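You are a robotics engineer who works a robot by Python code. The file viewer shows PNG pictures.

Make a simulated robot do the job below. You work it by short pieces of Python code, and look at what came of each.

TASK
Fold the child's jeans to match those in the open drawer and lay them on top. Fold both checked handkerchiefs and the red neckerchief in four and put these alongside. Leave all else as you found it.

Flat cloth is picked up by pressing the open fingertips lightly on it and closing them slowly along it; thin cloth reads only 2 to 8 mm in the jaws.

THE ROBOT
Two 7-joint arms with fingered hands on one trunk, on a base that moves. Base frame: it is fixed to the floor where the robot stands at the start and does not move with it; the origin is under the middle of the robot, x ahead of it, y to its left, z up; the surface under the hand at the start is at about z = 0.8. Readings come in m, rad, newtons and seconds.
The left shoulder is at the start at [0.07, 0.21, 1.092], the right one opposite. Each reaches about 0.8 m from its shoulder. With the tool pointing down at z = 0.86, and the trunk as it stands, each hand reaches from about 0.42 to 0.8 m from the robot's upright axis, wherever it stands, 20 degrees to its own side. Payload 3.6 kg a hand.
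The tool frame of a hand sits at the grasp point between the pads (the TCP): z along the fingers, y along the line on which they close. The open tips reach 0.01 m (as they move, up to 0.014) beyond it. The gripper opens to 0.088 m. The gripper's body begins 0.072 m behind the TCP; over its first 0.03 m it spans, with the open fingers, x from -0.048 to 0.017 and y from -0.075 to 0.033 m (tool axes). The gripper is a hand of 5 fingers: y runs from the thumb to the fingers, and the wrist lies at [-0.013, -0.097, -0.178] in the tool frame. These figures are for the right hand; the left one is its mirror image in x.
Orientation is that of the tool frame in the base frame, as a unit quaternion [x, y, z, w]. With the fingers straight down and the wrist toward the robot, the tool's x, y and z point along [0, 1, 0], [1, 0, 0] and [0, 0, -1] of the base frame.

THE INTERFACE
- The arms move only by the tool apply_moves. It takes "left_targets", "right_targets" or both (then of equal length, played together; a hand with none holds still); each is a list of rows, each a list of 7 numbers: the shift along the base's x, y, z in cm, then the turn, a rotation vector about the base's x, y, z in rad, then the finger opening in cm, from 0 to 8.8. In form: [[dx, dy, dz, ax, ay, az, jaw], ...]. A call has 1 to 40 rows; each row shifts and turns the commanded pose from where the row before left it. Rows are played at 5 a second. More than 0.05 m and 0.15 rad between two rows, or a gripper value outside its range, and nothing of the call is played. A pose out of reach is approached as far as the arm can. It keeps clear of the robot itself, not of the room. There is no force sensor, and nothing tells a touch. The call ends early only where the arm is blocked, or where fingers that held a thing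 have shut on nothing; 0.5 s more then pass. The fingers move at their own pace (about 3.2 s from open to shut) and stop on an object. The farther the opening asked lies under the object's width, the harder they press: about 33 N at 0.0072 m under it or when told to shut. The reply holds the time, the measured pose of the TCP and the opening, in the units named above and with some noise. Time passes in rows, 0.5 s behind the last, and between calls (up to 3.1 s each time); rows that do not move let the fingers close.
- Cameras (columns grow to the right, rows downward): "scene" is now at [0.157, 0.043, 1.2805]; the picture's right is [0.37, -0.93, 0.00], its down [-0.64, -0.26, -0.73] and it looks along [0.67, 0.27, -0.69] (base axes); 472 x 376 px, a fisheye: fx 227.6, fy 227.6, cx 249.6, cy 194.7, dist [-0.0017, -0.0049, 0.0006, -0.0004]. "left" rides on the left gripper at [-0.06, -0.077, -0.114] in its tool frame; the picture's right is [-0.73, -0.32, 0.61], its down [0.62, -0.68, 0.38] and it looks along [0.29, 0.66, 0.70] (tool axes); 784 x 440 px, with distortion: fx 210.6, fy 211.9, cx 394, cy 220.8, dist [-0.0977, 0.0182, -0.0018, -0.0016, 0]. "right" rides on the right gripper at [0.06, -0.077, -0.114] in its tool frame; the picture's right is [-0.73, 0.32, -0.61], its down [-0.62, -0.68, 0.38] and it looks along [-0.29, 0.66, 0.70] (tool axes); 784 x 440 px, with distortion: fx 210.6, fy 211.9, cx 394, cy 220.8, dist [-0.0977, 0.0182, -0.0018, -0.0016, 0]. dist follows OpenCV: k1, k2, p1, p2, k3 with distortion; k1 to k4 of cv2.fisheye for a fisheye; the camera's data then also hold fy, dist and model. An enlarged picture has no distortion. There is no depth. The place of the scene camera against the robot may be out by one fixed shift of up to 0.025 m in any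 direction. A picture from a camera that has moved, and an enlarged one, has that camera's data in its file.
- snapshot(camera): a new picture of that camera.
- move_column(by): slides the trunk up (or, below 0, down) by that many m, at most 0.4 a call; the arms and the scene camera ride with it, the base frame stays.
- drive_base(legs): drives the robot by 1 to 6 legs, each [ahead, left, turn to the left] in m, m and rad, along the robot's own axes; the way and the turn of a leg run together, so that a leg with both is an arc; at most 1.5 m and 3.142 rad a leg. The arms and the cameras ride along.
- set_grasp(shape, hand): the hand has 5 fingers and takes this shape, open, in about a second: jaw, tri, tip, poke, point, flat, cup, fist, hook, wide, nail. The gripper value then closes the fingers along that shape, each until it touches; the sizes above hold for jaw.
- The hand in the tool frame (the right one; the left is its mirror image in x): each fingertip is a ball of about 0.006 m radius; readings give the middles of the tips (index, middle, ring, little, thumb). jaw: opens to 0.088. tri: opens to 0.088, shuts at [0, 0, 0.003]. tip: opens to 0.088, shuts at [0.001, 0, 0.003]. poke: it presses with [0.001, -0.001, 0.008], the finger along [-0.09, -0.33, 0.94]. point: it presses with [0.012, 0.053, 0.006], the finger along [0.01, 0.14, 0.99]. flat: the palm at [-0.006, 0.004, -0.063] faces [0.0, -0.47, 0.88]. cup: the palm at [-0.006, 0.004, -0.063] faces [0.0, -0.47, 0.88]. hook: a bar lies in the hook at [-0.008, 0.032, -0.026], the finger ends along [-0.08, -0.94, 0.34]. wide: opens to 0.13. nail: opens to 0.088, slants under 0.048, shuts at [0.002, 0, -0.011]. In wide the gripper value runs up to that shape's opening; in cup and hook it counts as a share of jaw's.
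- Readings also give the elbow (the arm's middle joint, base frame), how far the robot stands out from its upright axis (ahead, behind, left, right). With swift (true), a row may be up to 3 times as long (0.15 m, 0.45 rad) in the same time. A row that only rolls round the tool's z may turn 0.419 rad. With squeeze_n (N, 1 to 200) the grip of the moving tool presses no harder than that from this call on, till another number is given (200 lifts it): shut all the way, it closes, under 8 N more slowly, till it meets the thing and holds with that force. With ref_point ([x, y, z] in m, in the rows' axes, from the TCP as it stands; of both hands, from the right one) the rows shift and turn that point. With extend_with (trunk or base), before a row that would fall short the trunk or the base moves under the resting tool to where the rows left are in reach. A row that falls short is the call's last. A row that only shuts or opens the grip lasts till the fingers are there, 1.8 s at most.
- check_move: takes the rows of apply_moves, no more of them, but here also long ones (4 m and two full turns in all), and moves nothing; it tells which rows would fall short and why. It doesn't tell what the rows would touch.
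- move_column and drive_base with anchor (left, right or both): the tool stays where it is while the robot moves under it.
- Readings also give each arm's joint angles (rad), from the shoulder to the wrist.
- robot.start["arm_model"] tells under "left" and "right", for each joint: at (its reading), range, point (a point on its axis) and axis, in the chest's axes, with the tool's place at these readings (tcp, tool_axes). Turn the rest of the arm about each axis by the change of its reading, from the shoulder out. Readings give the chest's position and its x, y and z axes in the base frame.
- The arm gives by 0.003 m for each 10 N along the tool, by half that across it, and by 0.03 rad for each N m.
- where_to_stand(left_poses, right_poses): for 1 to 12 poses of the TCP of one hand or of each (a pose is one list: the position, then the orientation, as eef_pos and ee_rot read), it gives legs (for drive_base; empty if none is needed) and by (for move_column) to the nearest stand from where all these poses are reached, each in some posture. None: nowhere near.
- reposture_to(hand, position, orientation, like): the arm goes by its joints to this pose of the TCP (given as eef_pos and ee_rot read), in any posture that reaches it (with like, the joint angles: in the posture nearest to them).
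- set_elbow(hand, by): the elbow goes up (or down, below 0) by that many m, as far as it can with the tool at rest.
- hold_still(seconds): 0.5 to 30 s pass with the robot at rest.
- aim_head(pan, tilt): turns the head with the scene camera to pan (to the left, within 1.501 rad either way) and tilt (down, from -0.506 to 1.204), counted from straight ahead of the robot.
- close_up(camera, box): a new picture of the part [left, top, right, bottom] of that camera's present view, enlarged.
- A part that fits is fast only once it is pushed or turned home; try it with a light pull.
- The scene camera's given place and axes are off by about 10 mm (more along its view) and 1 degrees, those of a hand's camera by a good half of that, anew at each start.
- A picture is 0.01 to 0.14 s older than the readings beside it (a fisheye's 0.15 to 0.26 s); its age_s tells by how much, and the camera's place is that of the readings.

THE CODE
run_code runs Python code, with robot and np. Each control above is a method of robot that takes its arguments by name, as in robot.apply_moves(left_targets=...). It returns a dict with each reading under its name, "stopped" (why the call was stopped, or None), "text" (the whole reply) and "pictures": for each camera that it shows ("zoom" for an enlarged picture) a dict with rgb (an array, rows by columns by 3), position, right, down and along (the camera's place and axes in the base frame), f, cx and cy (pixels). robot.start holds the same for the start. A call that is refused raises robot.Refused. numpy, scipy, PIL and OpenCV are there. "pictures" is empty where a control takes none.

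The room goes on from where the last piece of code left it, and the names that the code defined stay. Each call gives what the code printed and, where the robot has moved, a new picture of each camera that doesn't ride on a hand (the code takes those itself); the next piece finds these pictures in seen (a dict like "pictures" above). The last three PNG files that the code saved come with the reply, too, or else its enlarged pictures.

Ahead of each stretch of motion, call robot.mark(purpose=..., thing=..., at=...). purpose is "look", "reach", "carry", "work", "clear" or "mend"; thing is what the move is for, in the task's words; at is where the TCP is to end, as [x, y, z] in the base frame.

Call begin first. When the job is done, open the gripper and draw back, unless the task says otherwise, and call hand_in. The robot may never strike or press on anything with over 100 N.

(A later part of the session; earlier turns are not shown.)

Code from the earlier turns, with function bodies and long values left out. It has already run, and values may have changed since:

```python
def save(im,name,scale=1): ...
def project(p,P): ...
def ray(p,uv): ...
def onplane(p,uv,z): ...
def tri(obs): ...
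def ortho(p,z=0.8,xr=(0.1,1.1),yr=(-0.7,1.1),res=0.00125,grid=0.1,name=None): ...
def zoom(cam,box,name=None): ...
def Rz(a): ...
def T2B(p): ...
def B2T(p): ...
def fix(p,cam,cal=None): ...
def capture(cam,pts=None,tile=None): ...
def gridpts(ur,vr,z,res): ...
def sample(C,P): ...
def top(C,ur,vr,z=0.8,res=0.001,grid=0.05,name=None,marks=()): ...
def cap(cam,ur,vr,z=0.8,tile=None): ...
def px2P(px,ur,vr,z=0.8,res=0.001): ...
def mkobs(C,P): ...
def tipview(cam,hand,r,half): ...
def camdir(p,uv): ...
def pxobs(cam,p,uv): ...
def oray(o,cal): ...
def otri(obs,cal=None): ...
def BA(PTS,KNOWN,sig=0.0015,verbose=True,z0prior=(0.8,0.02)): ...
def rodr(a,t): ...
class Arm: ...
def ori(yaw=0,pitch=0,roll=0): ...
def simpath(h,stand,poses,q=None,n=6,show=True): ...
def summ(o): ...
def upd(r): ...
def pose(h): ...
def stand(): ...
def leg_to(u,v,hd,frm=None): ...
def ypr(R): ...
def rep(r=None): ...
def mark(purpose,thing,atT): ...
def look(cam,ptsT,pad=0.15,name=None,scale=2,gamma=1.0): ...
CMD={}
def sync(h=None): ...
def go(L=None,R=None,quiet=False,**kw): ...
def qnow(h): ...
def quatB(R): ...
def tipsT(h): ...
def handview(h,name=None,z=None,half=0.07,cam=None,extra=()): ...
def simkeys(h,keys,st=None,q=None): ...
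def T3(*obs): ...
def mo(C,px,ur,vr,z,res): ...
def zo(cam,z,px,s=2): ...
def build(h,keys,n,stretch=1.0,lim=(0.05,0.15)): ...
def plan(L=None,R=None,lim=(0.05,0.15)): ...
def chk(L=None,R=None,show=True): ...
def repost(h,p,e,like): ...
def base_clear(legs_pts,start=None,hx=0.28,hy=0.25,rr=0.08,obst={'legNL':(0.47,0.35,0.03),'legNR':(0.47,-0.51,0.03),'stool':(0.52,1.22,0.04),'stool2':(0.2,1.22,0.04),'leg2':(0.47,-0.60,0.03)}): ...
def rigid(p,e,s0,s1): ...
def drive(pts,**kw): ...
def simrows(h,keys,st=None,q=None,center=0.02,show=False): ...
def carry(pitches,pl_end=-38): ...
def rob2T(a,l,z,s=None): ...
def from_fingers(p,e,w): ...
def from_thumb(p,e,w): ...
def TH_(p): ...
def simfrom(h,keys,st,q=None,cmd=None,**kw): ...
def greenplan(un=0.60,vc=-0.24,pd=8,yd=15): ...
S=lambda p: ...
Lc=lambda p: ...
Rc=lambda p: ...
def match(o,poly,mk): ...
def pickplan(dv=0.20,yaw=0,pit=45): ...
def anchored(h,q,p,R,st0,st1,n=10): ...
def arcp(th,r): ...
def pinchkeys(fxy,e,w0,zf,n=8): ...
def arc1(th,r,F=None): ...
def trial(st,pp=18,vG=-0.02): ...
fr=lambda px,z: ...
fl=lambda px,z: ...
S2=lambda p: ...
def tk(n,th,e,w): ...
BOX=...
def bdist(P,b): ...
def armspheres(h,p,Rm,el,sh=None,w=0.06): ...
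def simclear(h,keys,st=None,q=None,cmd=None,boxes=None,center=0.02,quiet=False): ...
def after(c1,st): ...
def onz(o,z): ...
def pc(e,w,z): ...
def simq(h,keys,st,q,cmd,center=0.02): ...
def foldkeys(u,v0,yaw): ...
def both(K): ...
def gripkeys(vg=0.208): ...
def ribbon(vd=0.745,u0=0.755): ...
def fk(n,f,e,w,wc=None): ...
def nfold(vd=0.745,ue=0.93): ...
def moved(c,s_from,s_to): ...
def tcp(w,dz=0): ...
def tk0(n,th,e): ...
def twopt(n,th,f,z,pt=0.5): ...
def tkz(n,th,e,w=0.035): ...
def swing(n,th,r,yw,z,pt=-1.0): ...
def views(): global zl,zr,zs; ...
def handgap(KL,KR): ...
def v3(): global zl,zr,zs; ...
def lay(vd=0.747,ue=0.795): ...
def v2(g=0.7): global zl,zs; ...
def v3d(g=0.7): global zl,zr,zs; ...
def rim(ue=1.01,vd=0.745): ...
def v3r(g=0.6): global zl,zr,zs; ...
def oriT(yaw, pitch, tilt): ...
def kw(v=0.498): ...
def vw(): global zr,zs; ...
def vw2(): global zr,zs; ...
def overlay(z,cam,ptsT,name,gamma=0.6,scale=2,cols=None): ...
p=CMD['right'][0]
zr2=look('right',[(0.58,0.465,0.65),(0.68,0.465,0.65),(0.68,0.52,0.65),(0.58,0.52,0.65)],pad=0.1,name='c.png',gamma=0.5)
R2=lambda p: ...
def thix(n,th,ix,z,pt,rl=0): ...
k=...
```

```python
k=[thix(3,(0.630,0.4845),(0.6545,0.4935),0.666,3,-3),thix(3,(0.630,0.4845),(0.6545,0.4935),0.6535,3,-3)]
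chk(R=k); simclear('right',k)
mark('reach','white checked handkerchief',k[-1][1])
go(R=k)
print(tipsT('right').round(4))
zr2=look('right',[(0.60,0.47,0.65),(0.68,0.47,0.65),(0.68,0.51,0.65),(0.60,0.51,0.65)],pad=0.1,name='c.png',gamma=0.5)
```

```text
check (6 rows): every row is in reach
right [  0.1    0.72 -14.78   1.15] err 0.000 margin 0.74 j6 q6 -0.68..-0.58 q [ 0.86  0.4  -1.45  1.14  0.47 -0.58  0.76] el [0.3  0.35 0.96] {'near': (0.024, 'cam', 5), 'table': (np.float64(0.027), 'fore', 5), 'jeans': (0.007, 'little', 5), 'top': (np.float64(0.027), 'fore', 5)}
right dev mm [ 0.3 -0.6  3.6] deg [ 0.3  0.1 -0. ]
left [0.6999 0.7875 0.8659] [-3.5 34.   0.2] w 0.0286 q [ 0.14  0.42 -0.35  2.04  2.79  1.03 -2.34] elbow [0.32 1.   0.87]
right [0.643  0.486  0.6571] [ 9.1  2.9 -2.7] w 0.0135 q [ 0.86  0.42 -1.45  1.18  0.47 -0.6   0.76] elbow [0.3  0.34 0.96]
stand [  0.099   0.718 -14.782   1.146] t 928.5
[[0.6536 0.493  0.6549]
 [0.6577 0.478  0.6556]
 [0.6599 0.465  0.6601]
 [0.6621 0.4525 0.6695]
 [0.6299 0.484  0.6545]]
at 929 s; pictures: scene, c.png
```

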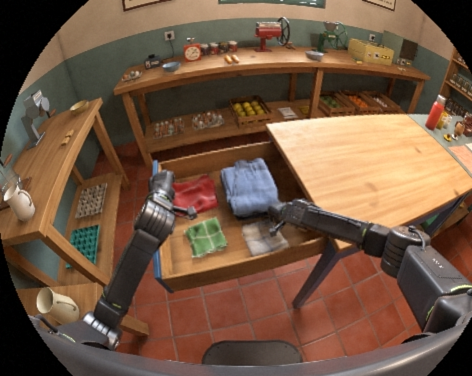

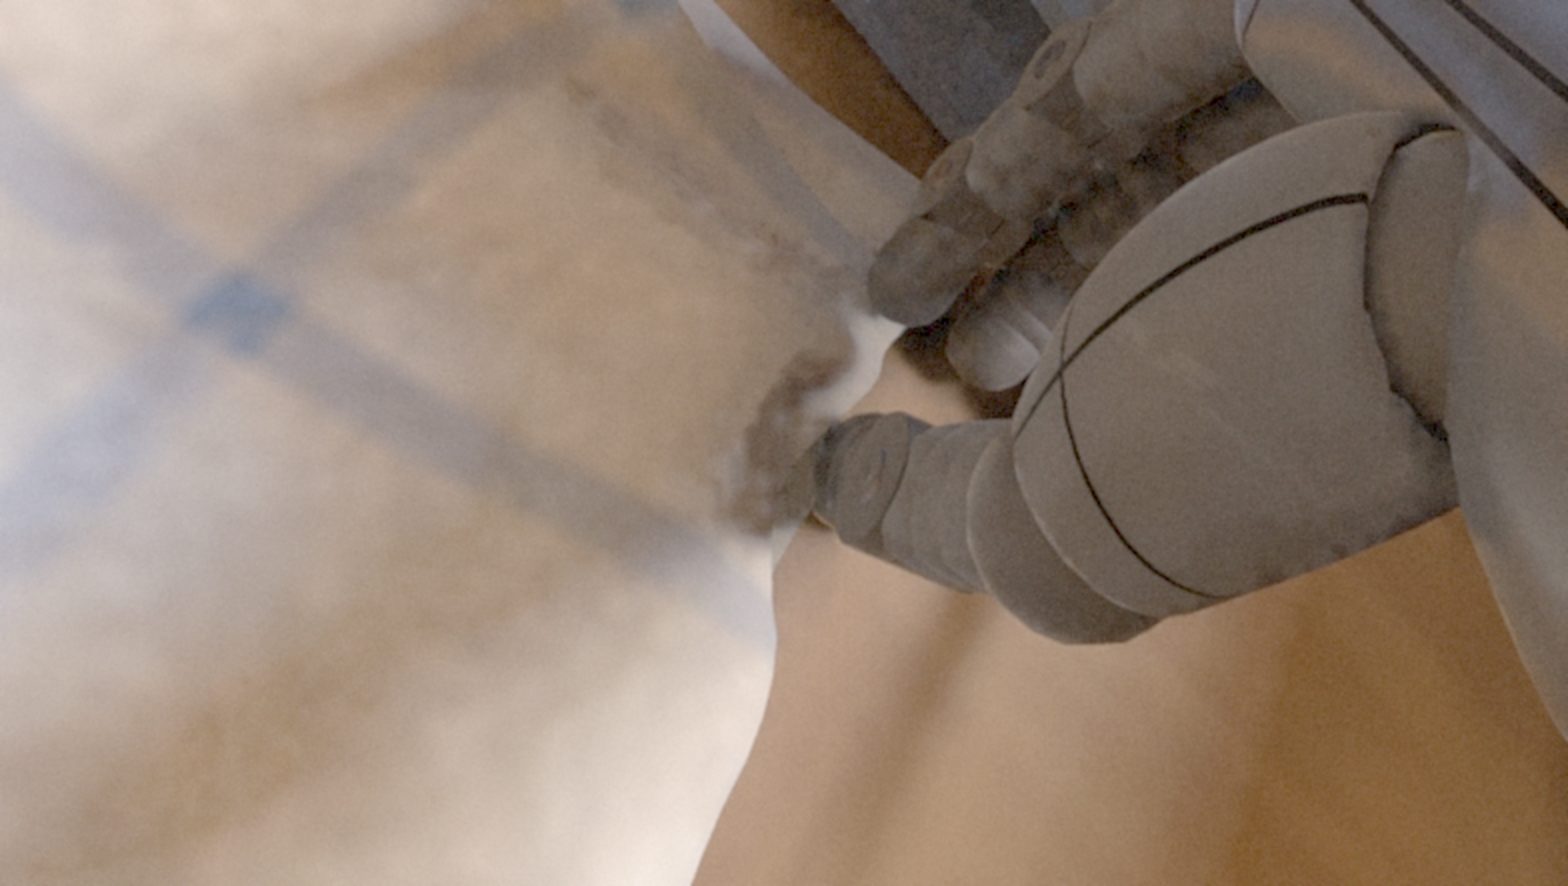

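```python
k=[thix(4,(0.613,0.4845),(0.6375,0.4935),0.6535,3,-3)]
chk(R=k); simclear('right',k)
mark('work','white checked handkerchief',k[-1][1])
go(R=k)
print(tipsT('right').round(4))
vw2()
zr2=look('right',[(0.58,0.47,0.65),(0.67,0.47,0.65),(0.67,0.51,0.65),(0.58,0.51,0.65)],pad=0.1,name='c.png',gamma=0.5)
```

```text
check (4 rows): every row is in reach
right [  0.1    0.72 -14.78   1.15] err 0.000 margin 0.79 j6 q6 -0.62..-0.59 q [ 0.83  0.45 -1.44  1.23  0.42 -0.62  0.8 ] el [0.29 0.34 0.95] {'near': (0.008, 'cam', 3), 'table': (np.float64(0.024), 'fore', 3), 'jeans': (0.01, 'little', 0), 'top': (np.float64(0.024), 'fore', 3)}
right dev mm [ 2.  -0.5  3. ] deg [ 0.2  0.  -0. ]
left [0.7003 0.7876 0.8658] [-3.5 34.   0.2] w 0.0286 q [ 0.13  0.42 -0.35  2.04  2.79  1.03 -2.34] elbow [0.32 1.   0.87]
right [0.6277 0.486  0.6565] [ 9.1  3.  -2.8] w 0.0151 q [ 0.83  0.47 -1.43  1.27  0.41 -0.63  0.8 ] elbow [0.29 0.33 0.95]
stand [  0.099   0.718 -14.782   1.146] t 929.7
[[0.64   0.493  0.6534]
 [0.6426 0.4794 0.6543]
 [0.6446 0.465  0.6595]
 [0.6468 0.4526 0.669 ]
 [0.6159 0.4836 0.6541]]
at 930 s; pictures: scene, a.png, b.png, c.png
```

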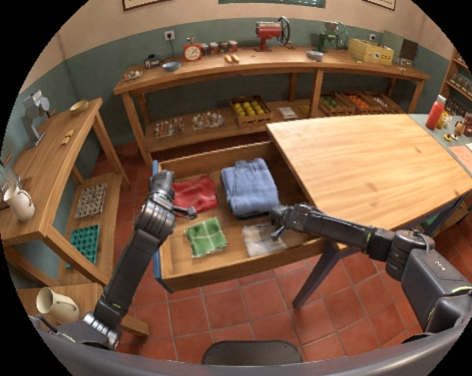

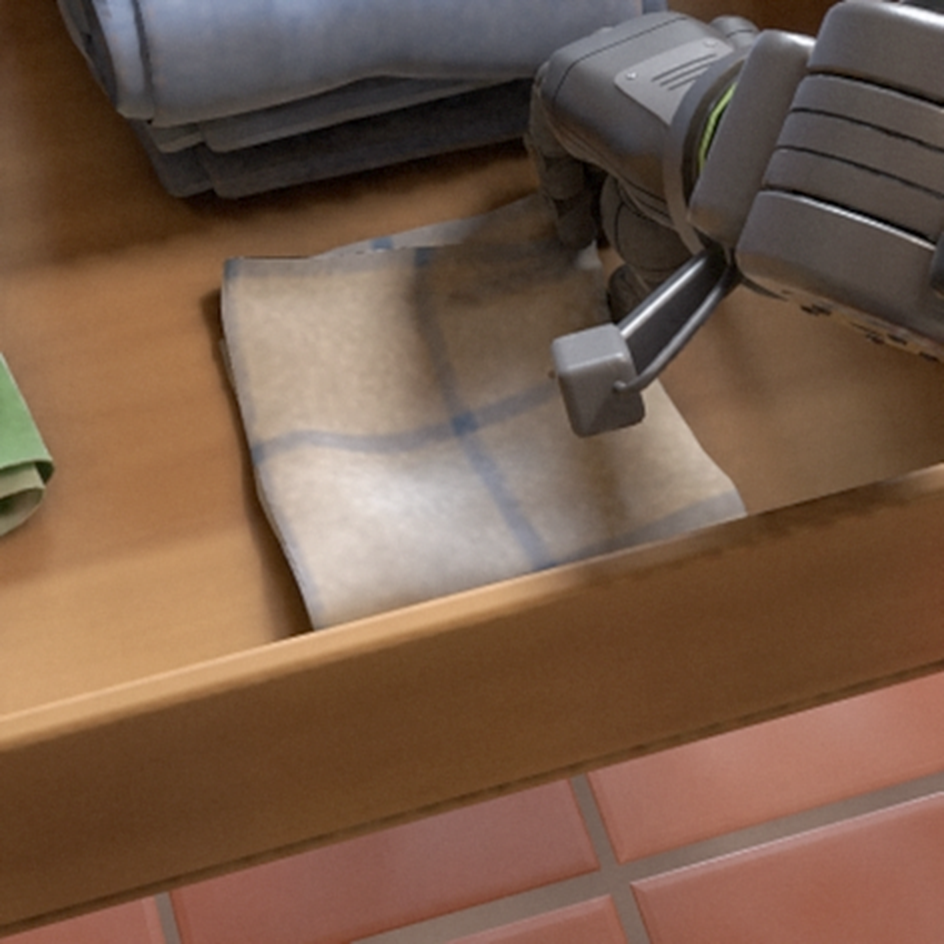

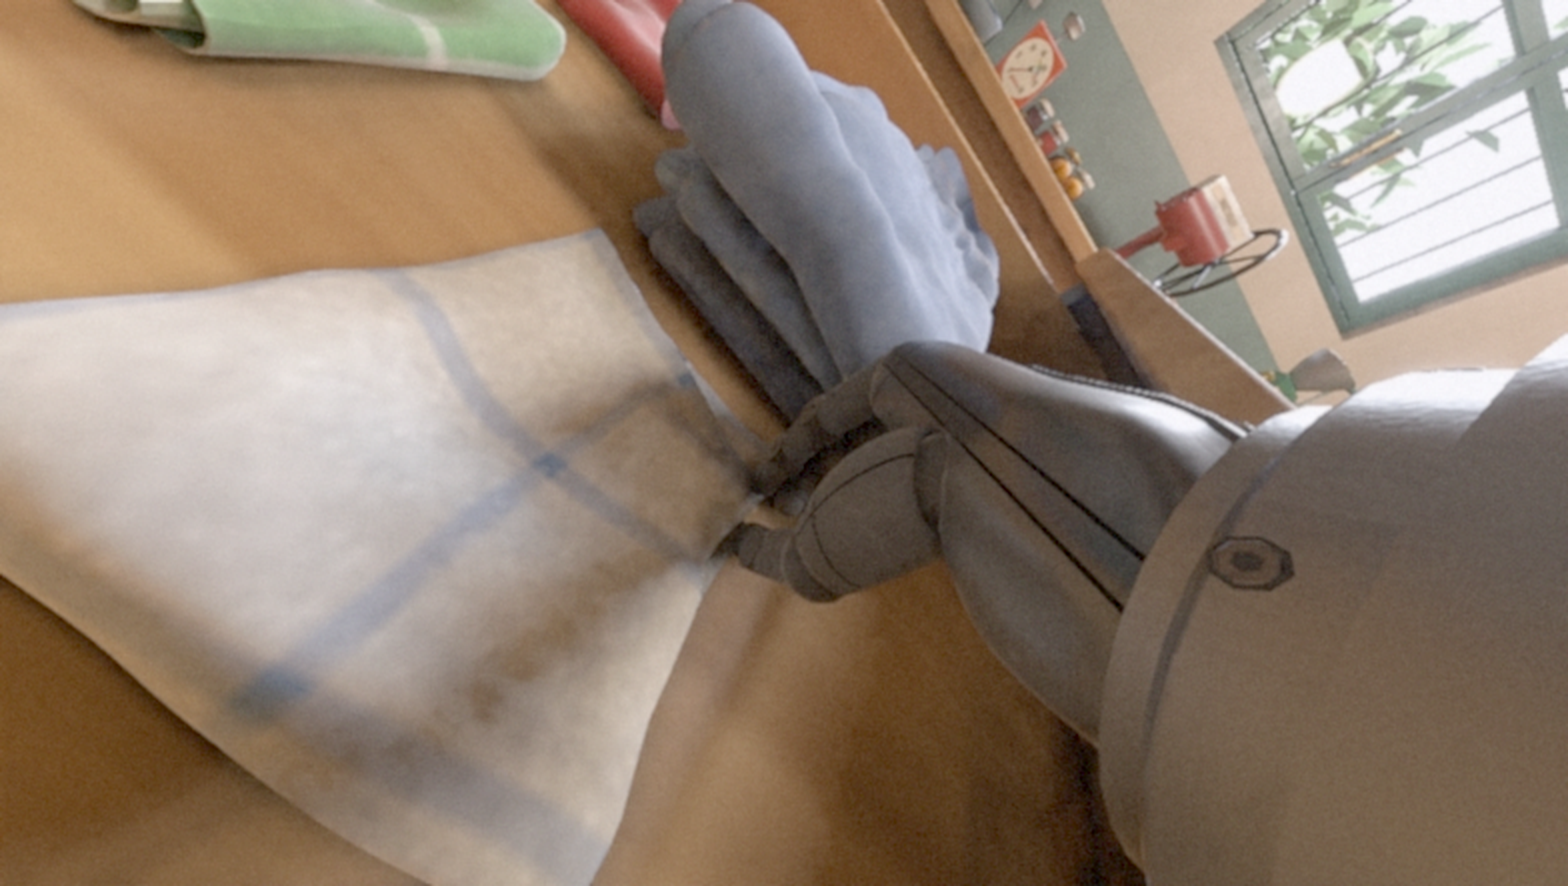

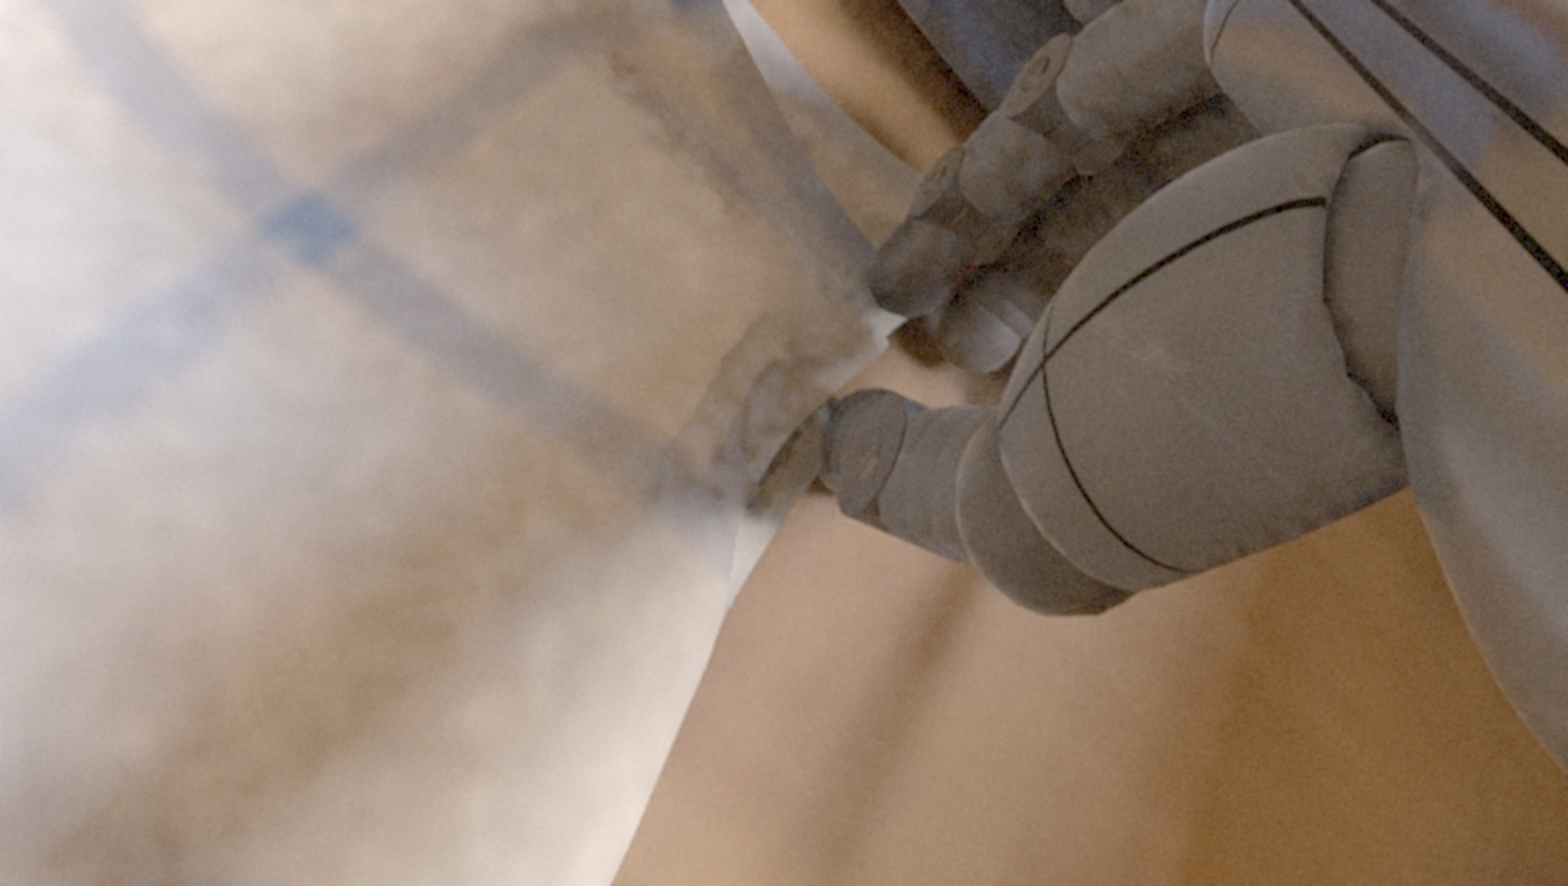

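```python
print('C far hem R',[onz(R2(q),0.648) for q in [(920,175),(850,115),(790,50)]])
print('C far hem S',[onz(S(q),0.648) for q in [(535,194),(470,216),(382,240)]])
print('B far hem R',[onz(R2(q),0.652) for q in [(878,250),(800,140),(740,40)]])
print('B far hem S',[onz(S(q),0.652) for q in [(555,243),(470,245),(424,250)]])
print('upper hem',[onz(R2(q),0.653) for q in [(903,320),(830,397),(770,465),(735,530)]])
print('lower hem',[onz(R2(q),0.647) for q in [(805,495),(760,560),(725,615)]])
for nm,a,b in [('X1',(460,423),(548,464)),('upper spine end',(226,258),(603,229)),('stripe@far hem',(423,256),(686,378))]:
    print(nm,T3(S(a),Rc(b)))
print('jeans edge', onz(S((400,175)),0.6455), onz(S((520,143)),0.6455))
```

```text
C far hem R [array([0.66 , 0.499, 0.648]), array([0.657, 0.513, 0.648]), array([0.657, 0.527, 0.648])]
C far hem S [array([0.663, 0.5  , 0.648]), array([0.661, 0.522, 0.648]), array([0.66 , 0.551, 0.648])]
B far hem R [array([0.639, 0.498, 0.652]), array([0.642, 0.517, 0.652]), array([0.646, 0.532, 0.652])]
B far hem S [array([0.642, 0.501, 0.652]), array([0.649, 0.526, 0.652]), array([0.651, 0.54 , 0.652])]
upper hem [array([0.633, 0.49 , 0.653]), array([0.616, 0.492, 0.653]), array([0.603, 0.494, 0.653]), array([0.595, 0.493, 0.653])]
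lower hem [array([0.607, 0.486, 0.647]), array([0.597, 0.486, 0.647]), array([0.59 , 0.486, 0.647])]
X1 (array([0.591, 0.547, 0.649]), array([2.1, 2.1]))
upper spine end (array([0.659, 0.6  , 0.66 ]), array([0.6, 0.6]))
stripe@far hem (array([0.648, 0.542, 0.651]), array([1.1, 1.1]))
jeans edge [0.683 0.538 0.646] [0.685 0.498 0.646]
at 930 s; pictures: none, as the robot has not moved
```

```python
k=[thix(2,(0.6145,0.4845),(0.639,0.4935),0.664,3,-3),thix(3,(0.6145,0.4855),(0.656,0.496),0.664,2.5,-3)]
chk(R=k); simclear('right',k)
mark('reach','white checked handkerchief',k[-1][1])
go(R=k)
print(tipsT('right').round(4))
zr2=look('right',[(0.58,0.47,0.65),(0.67,0.47,0.65),(0.67,0.51,0.65),(0.58,0.51,0.65)],pad=0.1)
overlay(zr2,'right',[(0.6145,0.4855,0.647),(0.656,0.496,0.648)],'c.png',gamma=0.5)
zs=look('scene',[(0.56,0.47,0.65),(0.68,0.47,0.65),(0.68,0.56,0.65),(0.56,0.56,0.65)],pad=0.1)
overlay(zs,'scene',[(0.6145,0.4855,0.647),(0.656,0.496,0.648)],'a.png')
```

```text
check (5 rows): every row is in reach
right [  0.1    0.72 -14.78   1.15] err 0.000 margin 0.75 j6 q6 -0.66..-0.64 q [ 0.85  0.43 -1.42  1.22  0.44 -0.66  0.79] el [0.3  0.34 0.96] {'near': (0.011, 'cam', 0), 'table': (np.float64(0.028), 'fore', 0), 'jeans': (0.006, 'little', 4), 'top': (np.float64(0.028), 'fore', 0)}
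right dev mm [ 0.5 -1.3 -0.2] deg [-0. -0.  0.]
left [0.7004 0.7873 0.8657] [-3.5 34.   0.2] w 0.0286 q [ 0.13  0.42 -0.35  2.04  2.79  1.03 -2.34] elbow [0.32 1.   0.87]
right [0.6361 0.4869 0.6638] [ 7.5  2.5 -3. ] w 0.0304 q [ 0.84  0.44 -1.42  1.25  0.43 -0.67  0.8 ] elbow [0.3  0.34 0.96]
stand [  0.099   0.718 -14.782   1.146] t 931.2
[[0.6565 0.4948 0.6615]
 [0.6581 0.4805 0.6618]
 [0.6611 0.4665 0.6648]
 [0.6626 0.4553 0.6766]
 [0.6144 0.4845 0.6592]]
at 931 s; pictures: scene, c.png, a.png
```

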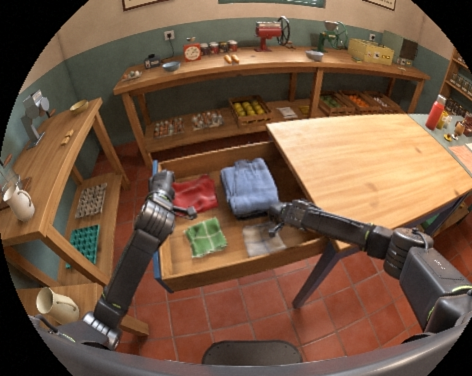

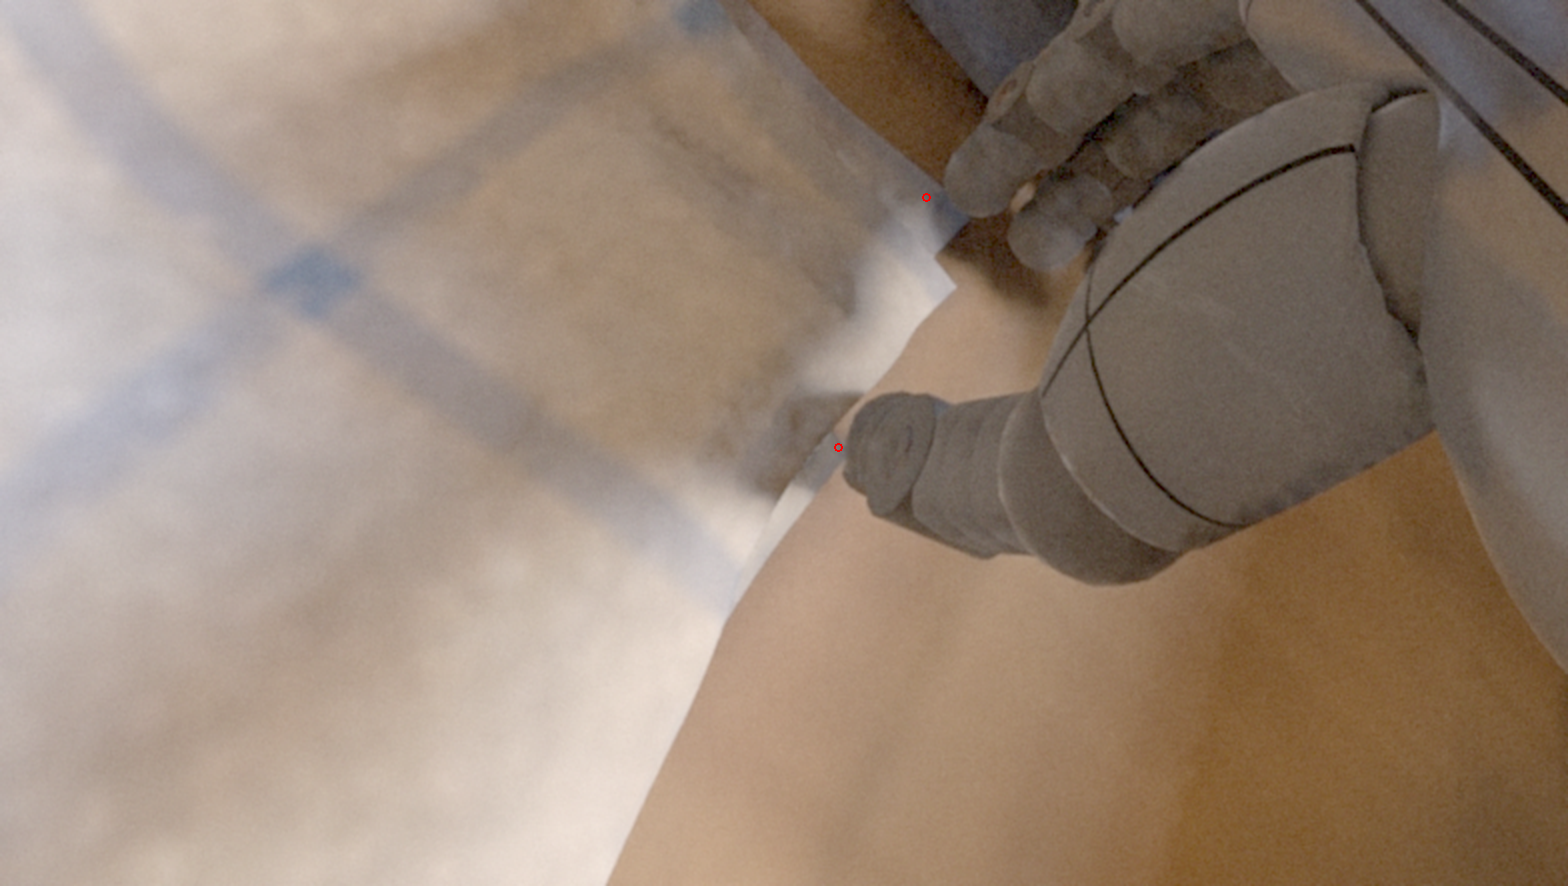

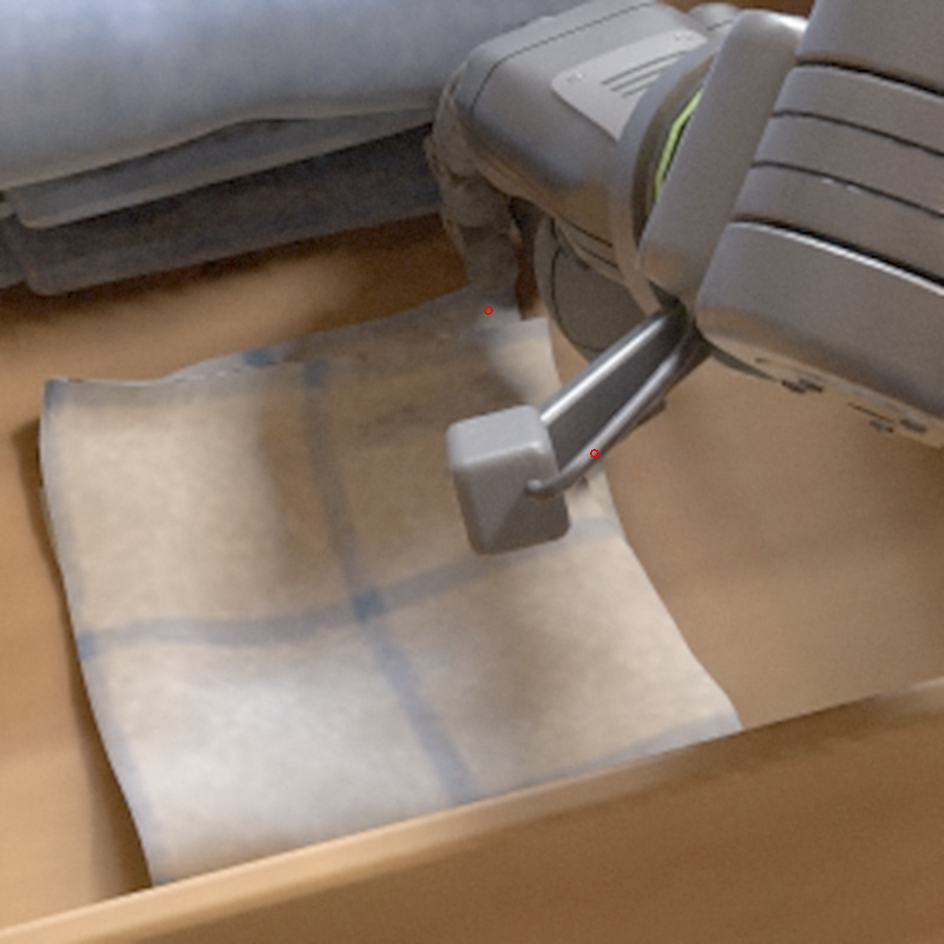

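```python
print([onz(R2(q),0.647) for q in [(840,430),(820,490),(780,545)]],[onz(R2(q),0.652) for q in [(825,440),(790,487),(760,545)]], onz(R2((956,288)),0.65), onz(R2((970,222)),0.648))
th=(0.609,0.4862)
k=[thix(3,th,(0.6565,0.4965),0.6535,2.0,-3)]
k_=[thix(4,th,(0.643,0.4955),0.6535,2.5,-3)]
chk(R=k+k_); simclear('right',k+k_)
mark('work','white checked handkerchief',k_[-1][1])
go(R=k+k_)
print(tipsT('right').round(4))
vw2()
zr2=look('right',[(0.58,0.47,0.65),(0.67,0.47,0.65),(0.67,0.51,0.65),(0.58,0.51,0.65)],pad=0.1,name='c.png',gamma=0.5)
```

```text
[array([0.617, 0.487, 0.647]), array([0.608, 0.485, 0.647]), array([0.6  , 0.485, 0.647])] [array([0.611, 0.49 , 0.652]), array([0.604, 0.49 , 0.652]), array([0.596, 0.49 , 0.652])] [0.646 0.484 0.65 ] [0.659 0.487 0.648]
check (7 rows): every row is in reach
right [  0.1    0.72 -14.78   1.15] err 0.000 margin 0.75 j6 q6 -0.66..-0.66 q [ 0.81  0.43 -1.41  1.23  0.4  -0.66  0.82] el [0.29 0.34 0.95] {'near': (0.012, 'cam', 6), 'table': (np.float64(0.028), 'fore', 6), 'jeans': (0.006, 'little', 1), 'top': (np.float64(0.028), 'fore', 6)}
right dev mm [ 1.  -0.5  2.3] deg [ 0.   0.1 -0.1]
left [0.7003 0.7875 0.8658] [-3.5 34.   0.2] w 0.0286 q [ 0.14  0.42 -0.35  2.04  2.79  1.03 -2.34] elbow [0.32 1.   0.87]
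right [0.6273 0.4878 0.6558] [ 7.1  2.4 -3. ] w 0.0226 q [ 0.81  0.45 -1.41  1.26  0.39 -0.67  0.83] elbow [0.29 0.34 0.95]
stand [  0.099   0.718 -14.782   1.146] t 933.2
[[0.6427 0.4948 0.6539]
 [0.6468 0.4813 0.6536]
 [0.6448 0.4669 0.6574]
 [0.6476 0.4563 0.6683]
 [0.6156 0.4862 0.6544]]
at 933 s; pictures: scene, a.png, b.png, c.png
```

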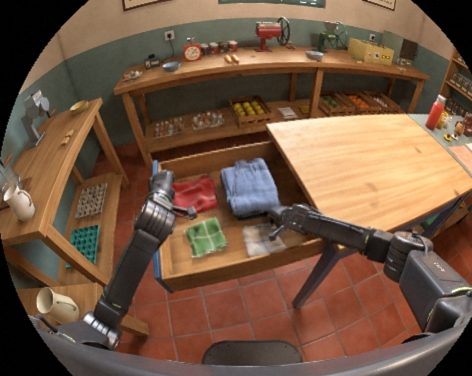

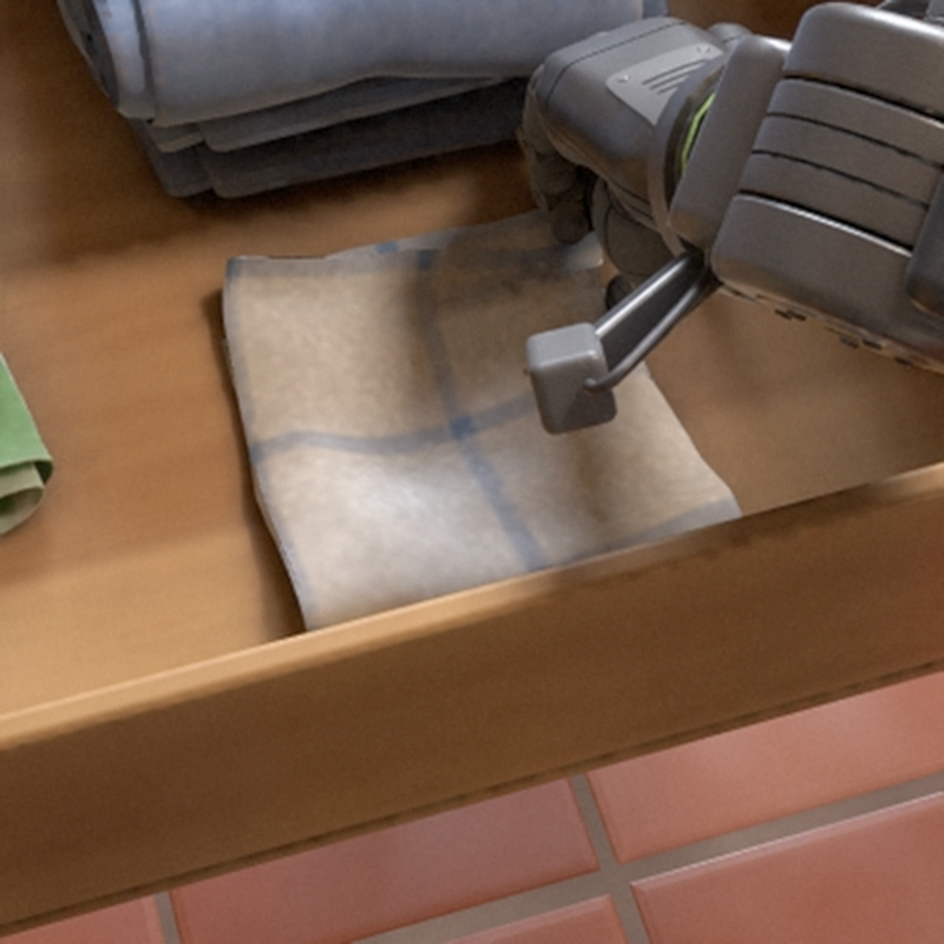

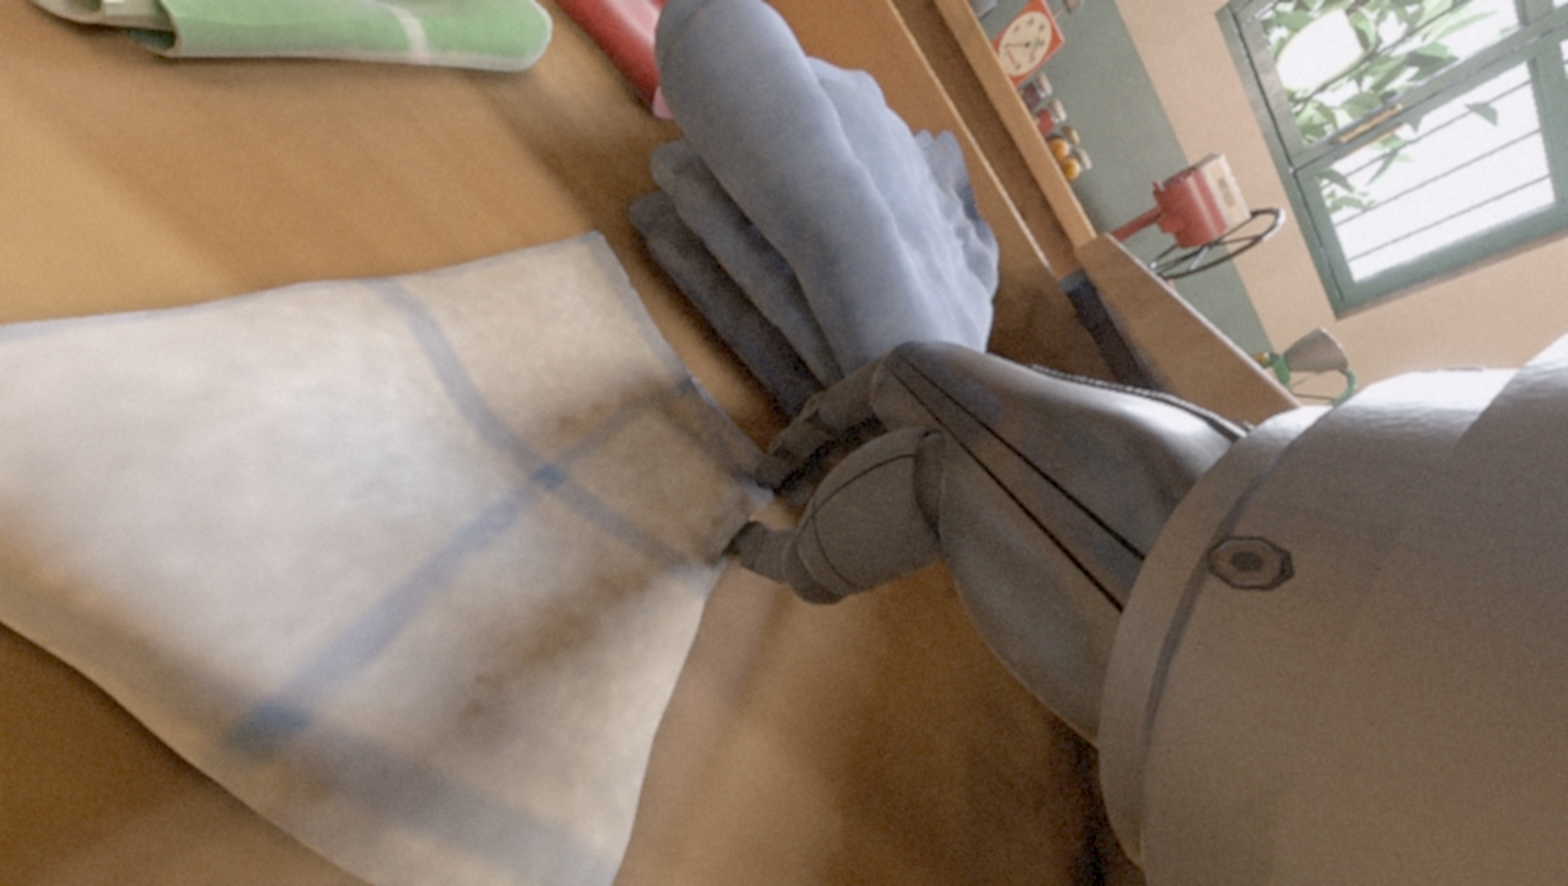

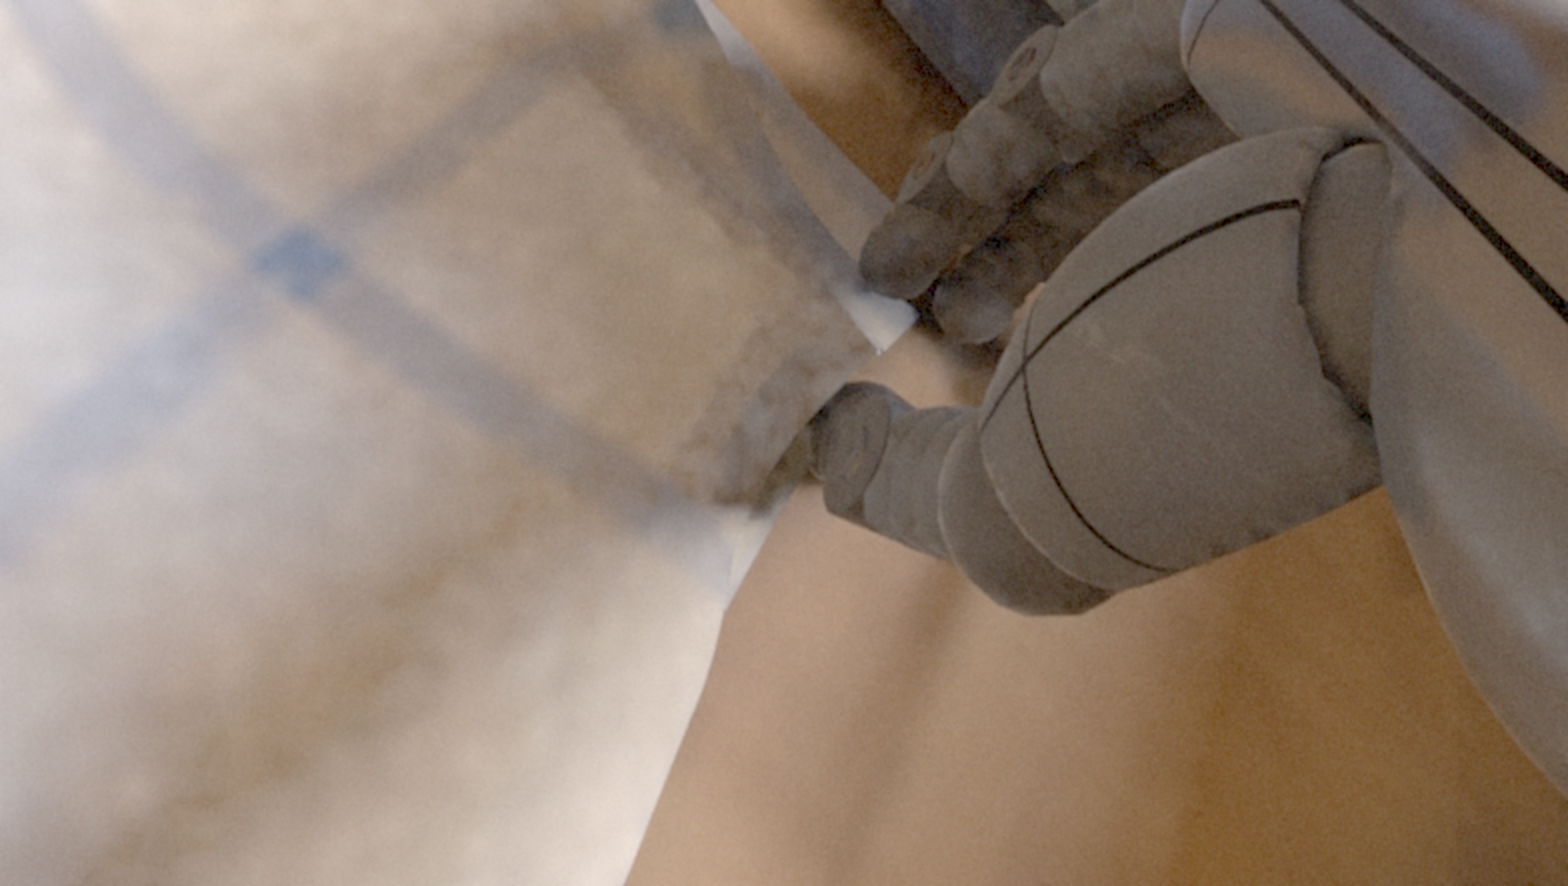

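```python
for du in (0,0.012):
    k=[thix(4,(0.586+du,0.5),(0.613+du,0.486),0.668,-8,-3),thix(3,(0.586+du,0.5),(0.613+du,0.486),0.6555,-8,-3),thix(6,(0.558+du,0.508),(0.613+du,0.486),0.6555,-4.5,-3)]
    print(k); simclear('right',k); chk(R=k)
```

```text
[(4, (0.598, 0.491, 0.668), (-36.86989764584401, -8, -3), 0.01800000000000003), (3, (0.598, 0.491, 0.6555), (-36.86989764584401, -8, -3), 0.01800000000000003), (6, (0.5843789119396005, 0.4947654616671828, 0.6555), (-26.643333797595982, -4.5, -3), 0.047025418253494766)]
right [  0.1    0.72 -14.78   1.15] err 0.000 margin 0.11 j6 q6 -1.30..-0.74 q [ 0.8   0.38 -1.43  1.35  0.3  -1.18  1.41] el [0.3  0.36 0.94] {'near': (0.013, 'cuff', 23), 'table': (np.float64(0.034), 'fore', 0), 'jeans': (0.025, 'little', 0), 'top': (np.float64(0.034), 'fore', 0)}
check (24 rows): every row is in reach
[(4, (0.61, 0.491, 0.668), (-36.86989764584401, -8, -3), 0.01800000000000003), (3, (0.61, 0.491, 0.6555), (-36.86989764584401, -8, -3), 0.01800000000000003), (6, (0.5963789119396005, 0.4947654616671828, 0.6555), (-26.643333797595982, -4.5, -3), 0.047025418253494766)]
right [  0.1    0.72 -14.78   1.15] err 0.000 margin 0.14 j6 q6 -1.28..-0.74 q [ 0.81  0.35 -1.41  1.29  0.31 -1.16  1.38] el [0.3  0.36 0.94] {'near': (0.018, 'cam', 0), 'table': (np.float64(0.034), 'fore', 0), 'jeans': (0.023, 'little', 0), 'top': (np.float64(0.034), 'fore', 0)}
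check (24 rows): every row is in reach
at 933 s; pictures: scene
```

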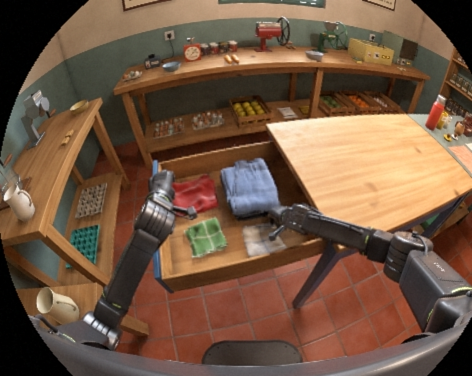

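```python
print('hem',[onz(Rc(q),z) for q,z in [((700,600),0.651),((650,760),0.655),((615,880),0.664)]])
k=[thix(3,(0.621,0.4850),(0.655,0.4945),0.6535,2.5,-3),thix(2,(0.621,0.4850),(0.655,0.4945),0.672,2.5,-3),thix(8,(0.592,0.497),(0.626,0.486),0.674,-6,-3)]
chk(R=k); simclear('right',k)
mark('work','white checked handkerchief',k[-1][1])
go(R=k)
print(tipsT('right').round(4))
vw2()
zr2=look('right',[(0.58,0.47,0.65),(0.67,0.47,0.65),(0.67,0.51,0.65),(0.58,0.51,0.65)],pad=0.1)
overlay(zr2,'right',[(0.626,0.486,0.647),(0.592,0.497,0.65)],'c.png',gamma=0.5)
```

```text
hem [array([0.589, 0.491, 0.651]), array([0.552, 0.483, 0.655]), array([0.535, 0.482, 0.664])]
check (13 rows): every row is in reach
right [  0.1    0.72 -14.78   1.15] err 0.000 margin 0.22 j6 q6 -1.19..-0.63 q [ 0.79  0.34 -1.29  1.29  0.33 -1.19  1.26] el [0.3  0.37 0.94] {'near': (0.015, 'cam', 0), 'table': (np.float64(0.028), 'fore', 0), 'jeans': (0.007, 'little', 2), 'top': (np.float64(0.028), 'fore', 0)}
right dev mm [ 0.3 -0.4 -0.1] deg [ 0.1  0.  -0.2]
left [0.7004 0.7874 0.8657] [-3.5 34.   0.2] w 0.0286 q [ 0.13  0.42 -0.35  2.04  2.79  1.03 -2.34] elbow [0.32 1.   0.87]
right [0.6082 0.4889 0.6739] [-26.1  -6.1  -2.9] w 0.0226 q [ 0.78  0.36 -1.28  1.32  0.32 -1.21  1.26] elbow [0.3  0.36 0.94]
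stand [  0.099   0.718 -14.782   1.146] t 936.4
[[0.6257 0.485  0.669 ]
 [0.6195 0.4734 0.6688]
 [0.6145 0.4603 0.6722]
 [0.6116 0.4483 0.6837]
 [0.5918 0.4969 0.673 ]]
at 936 s; pictures: scene, a.png, b.png, c.png
```

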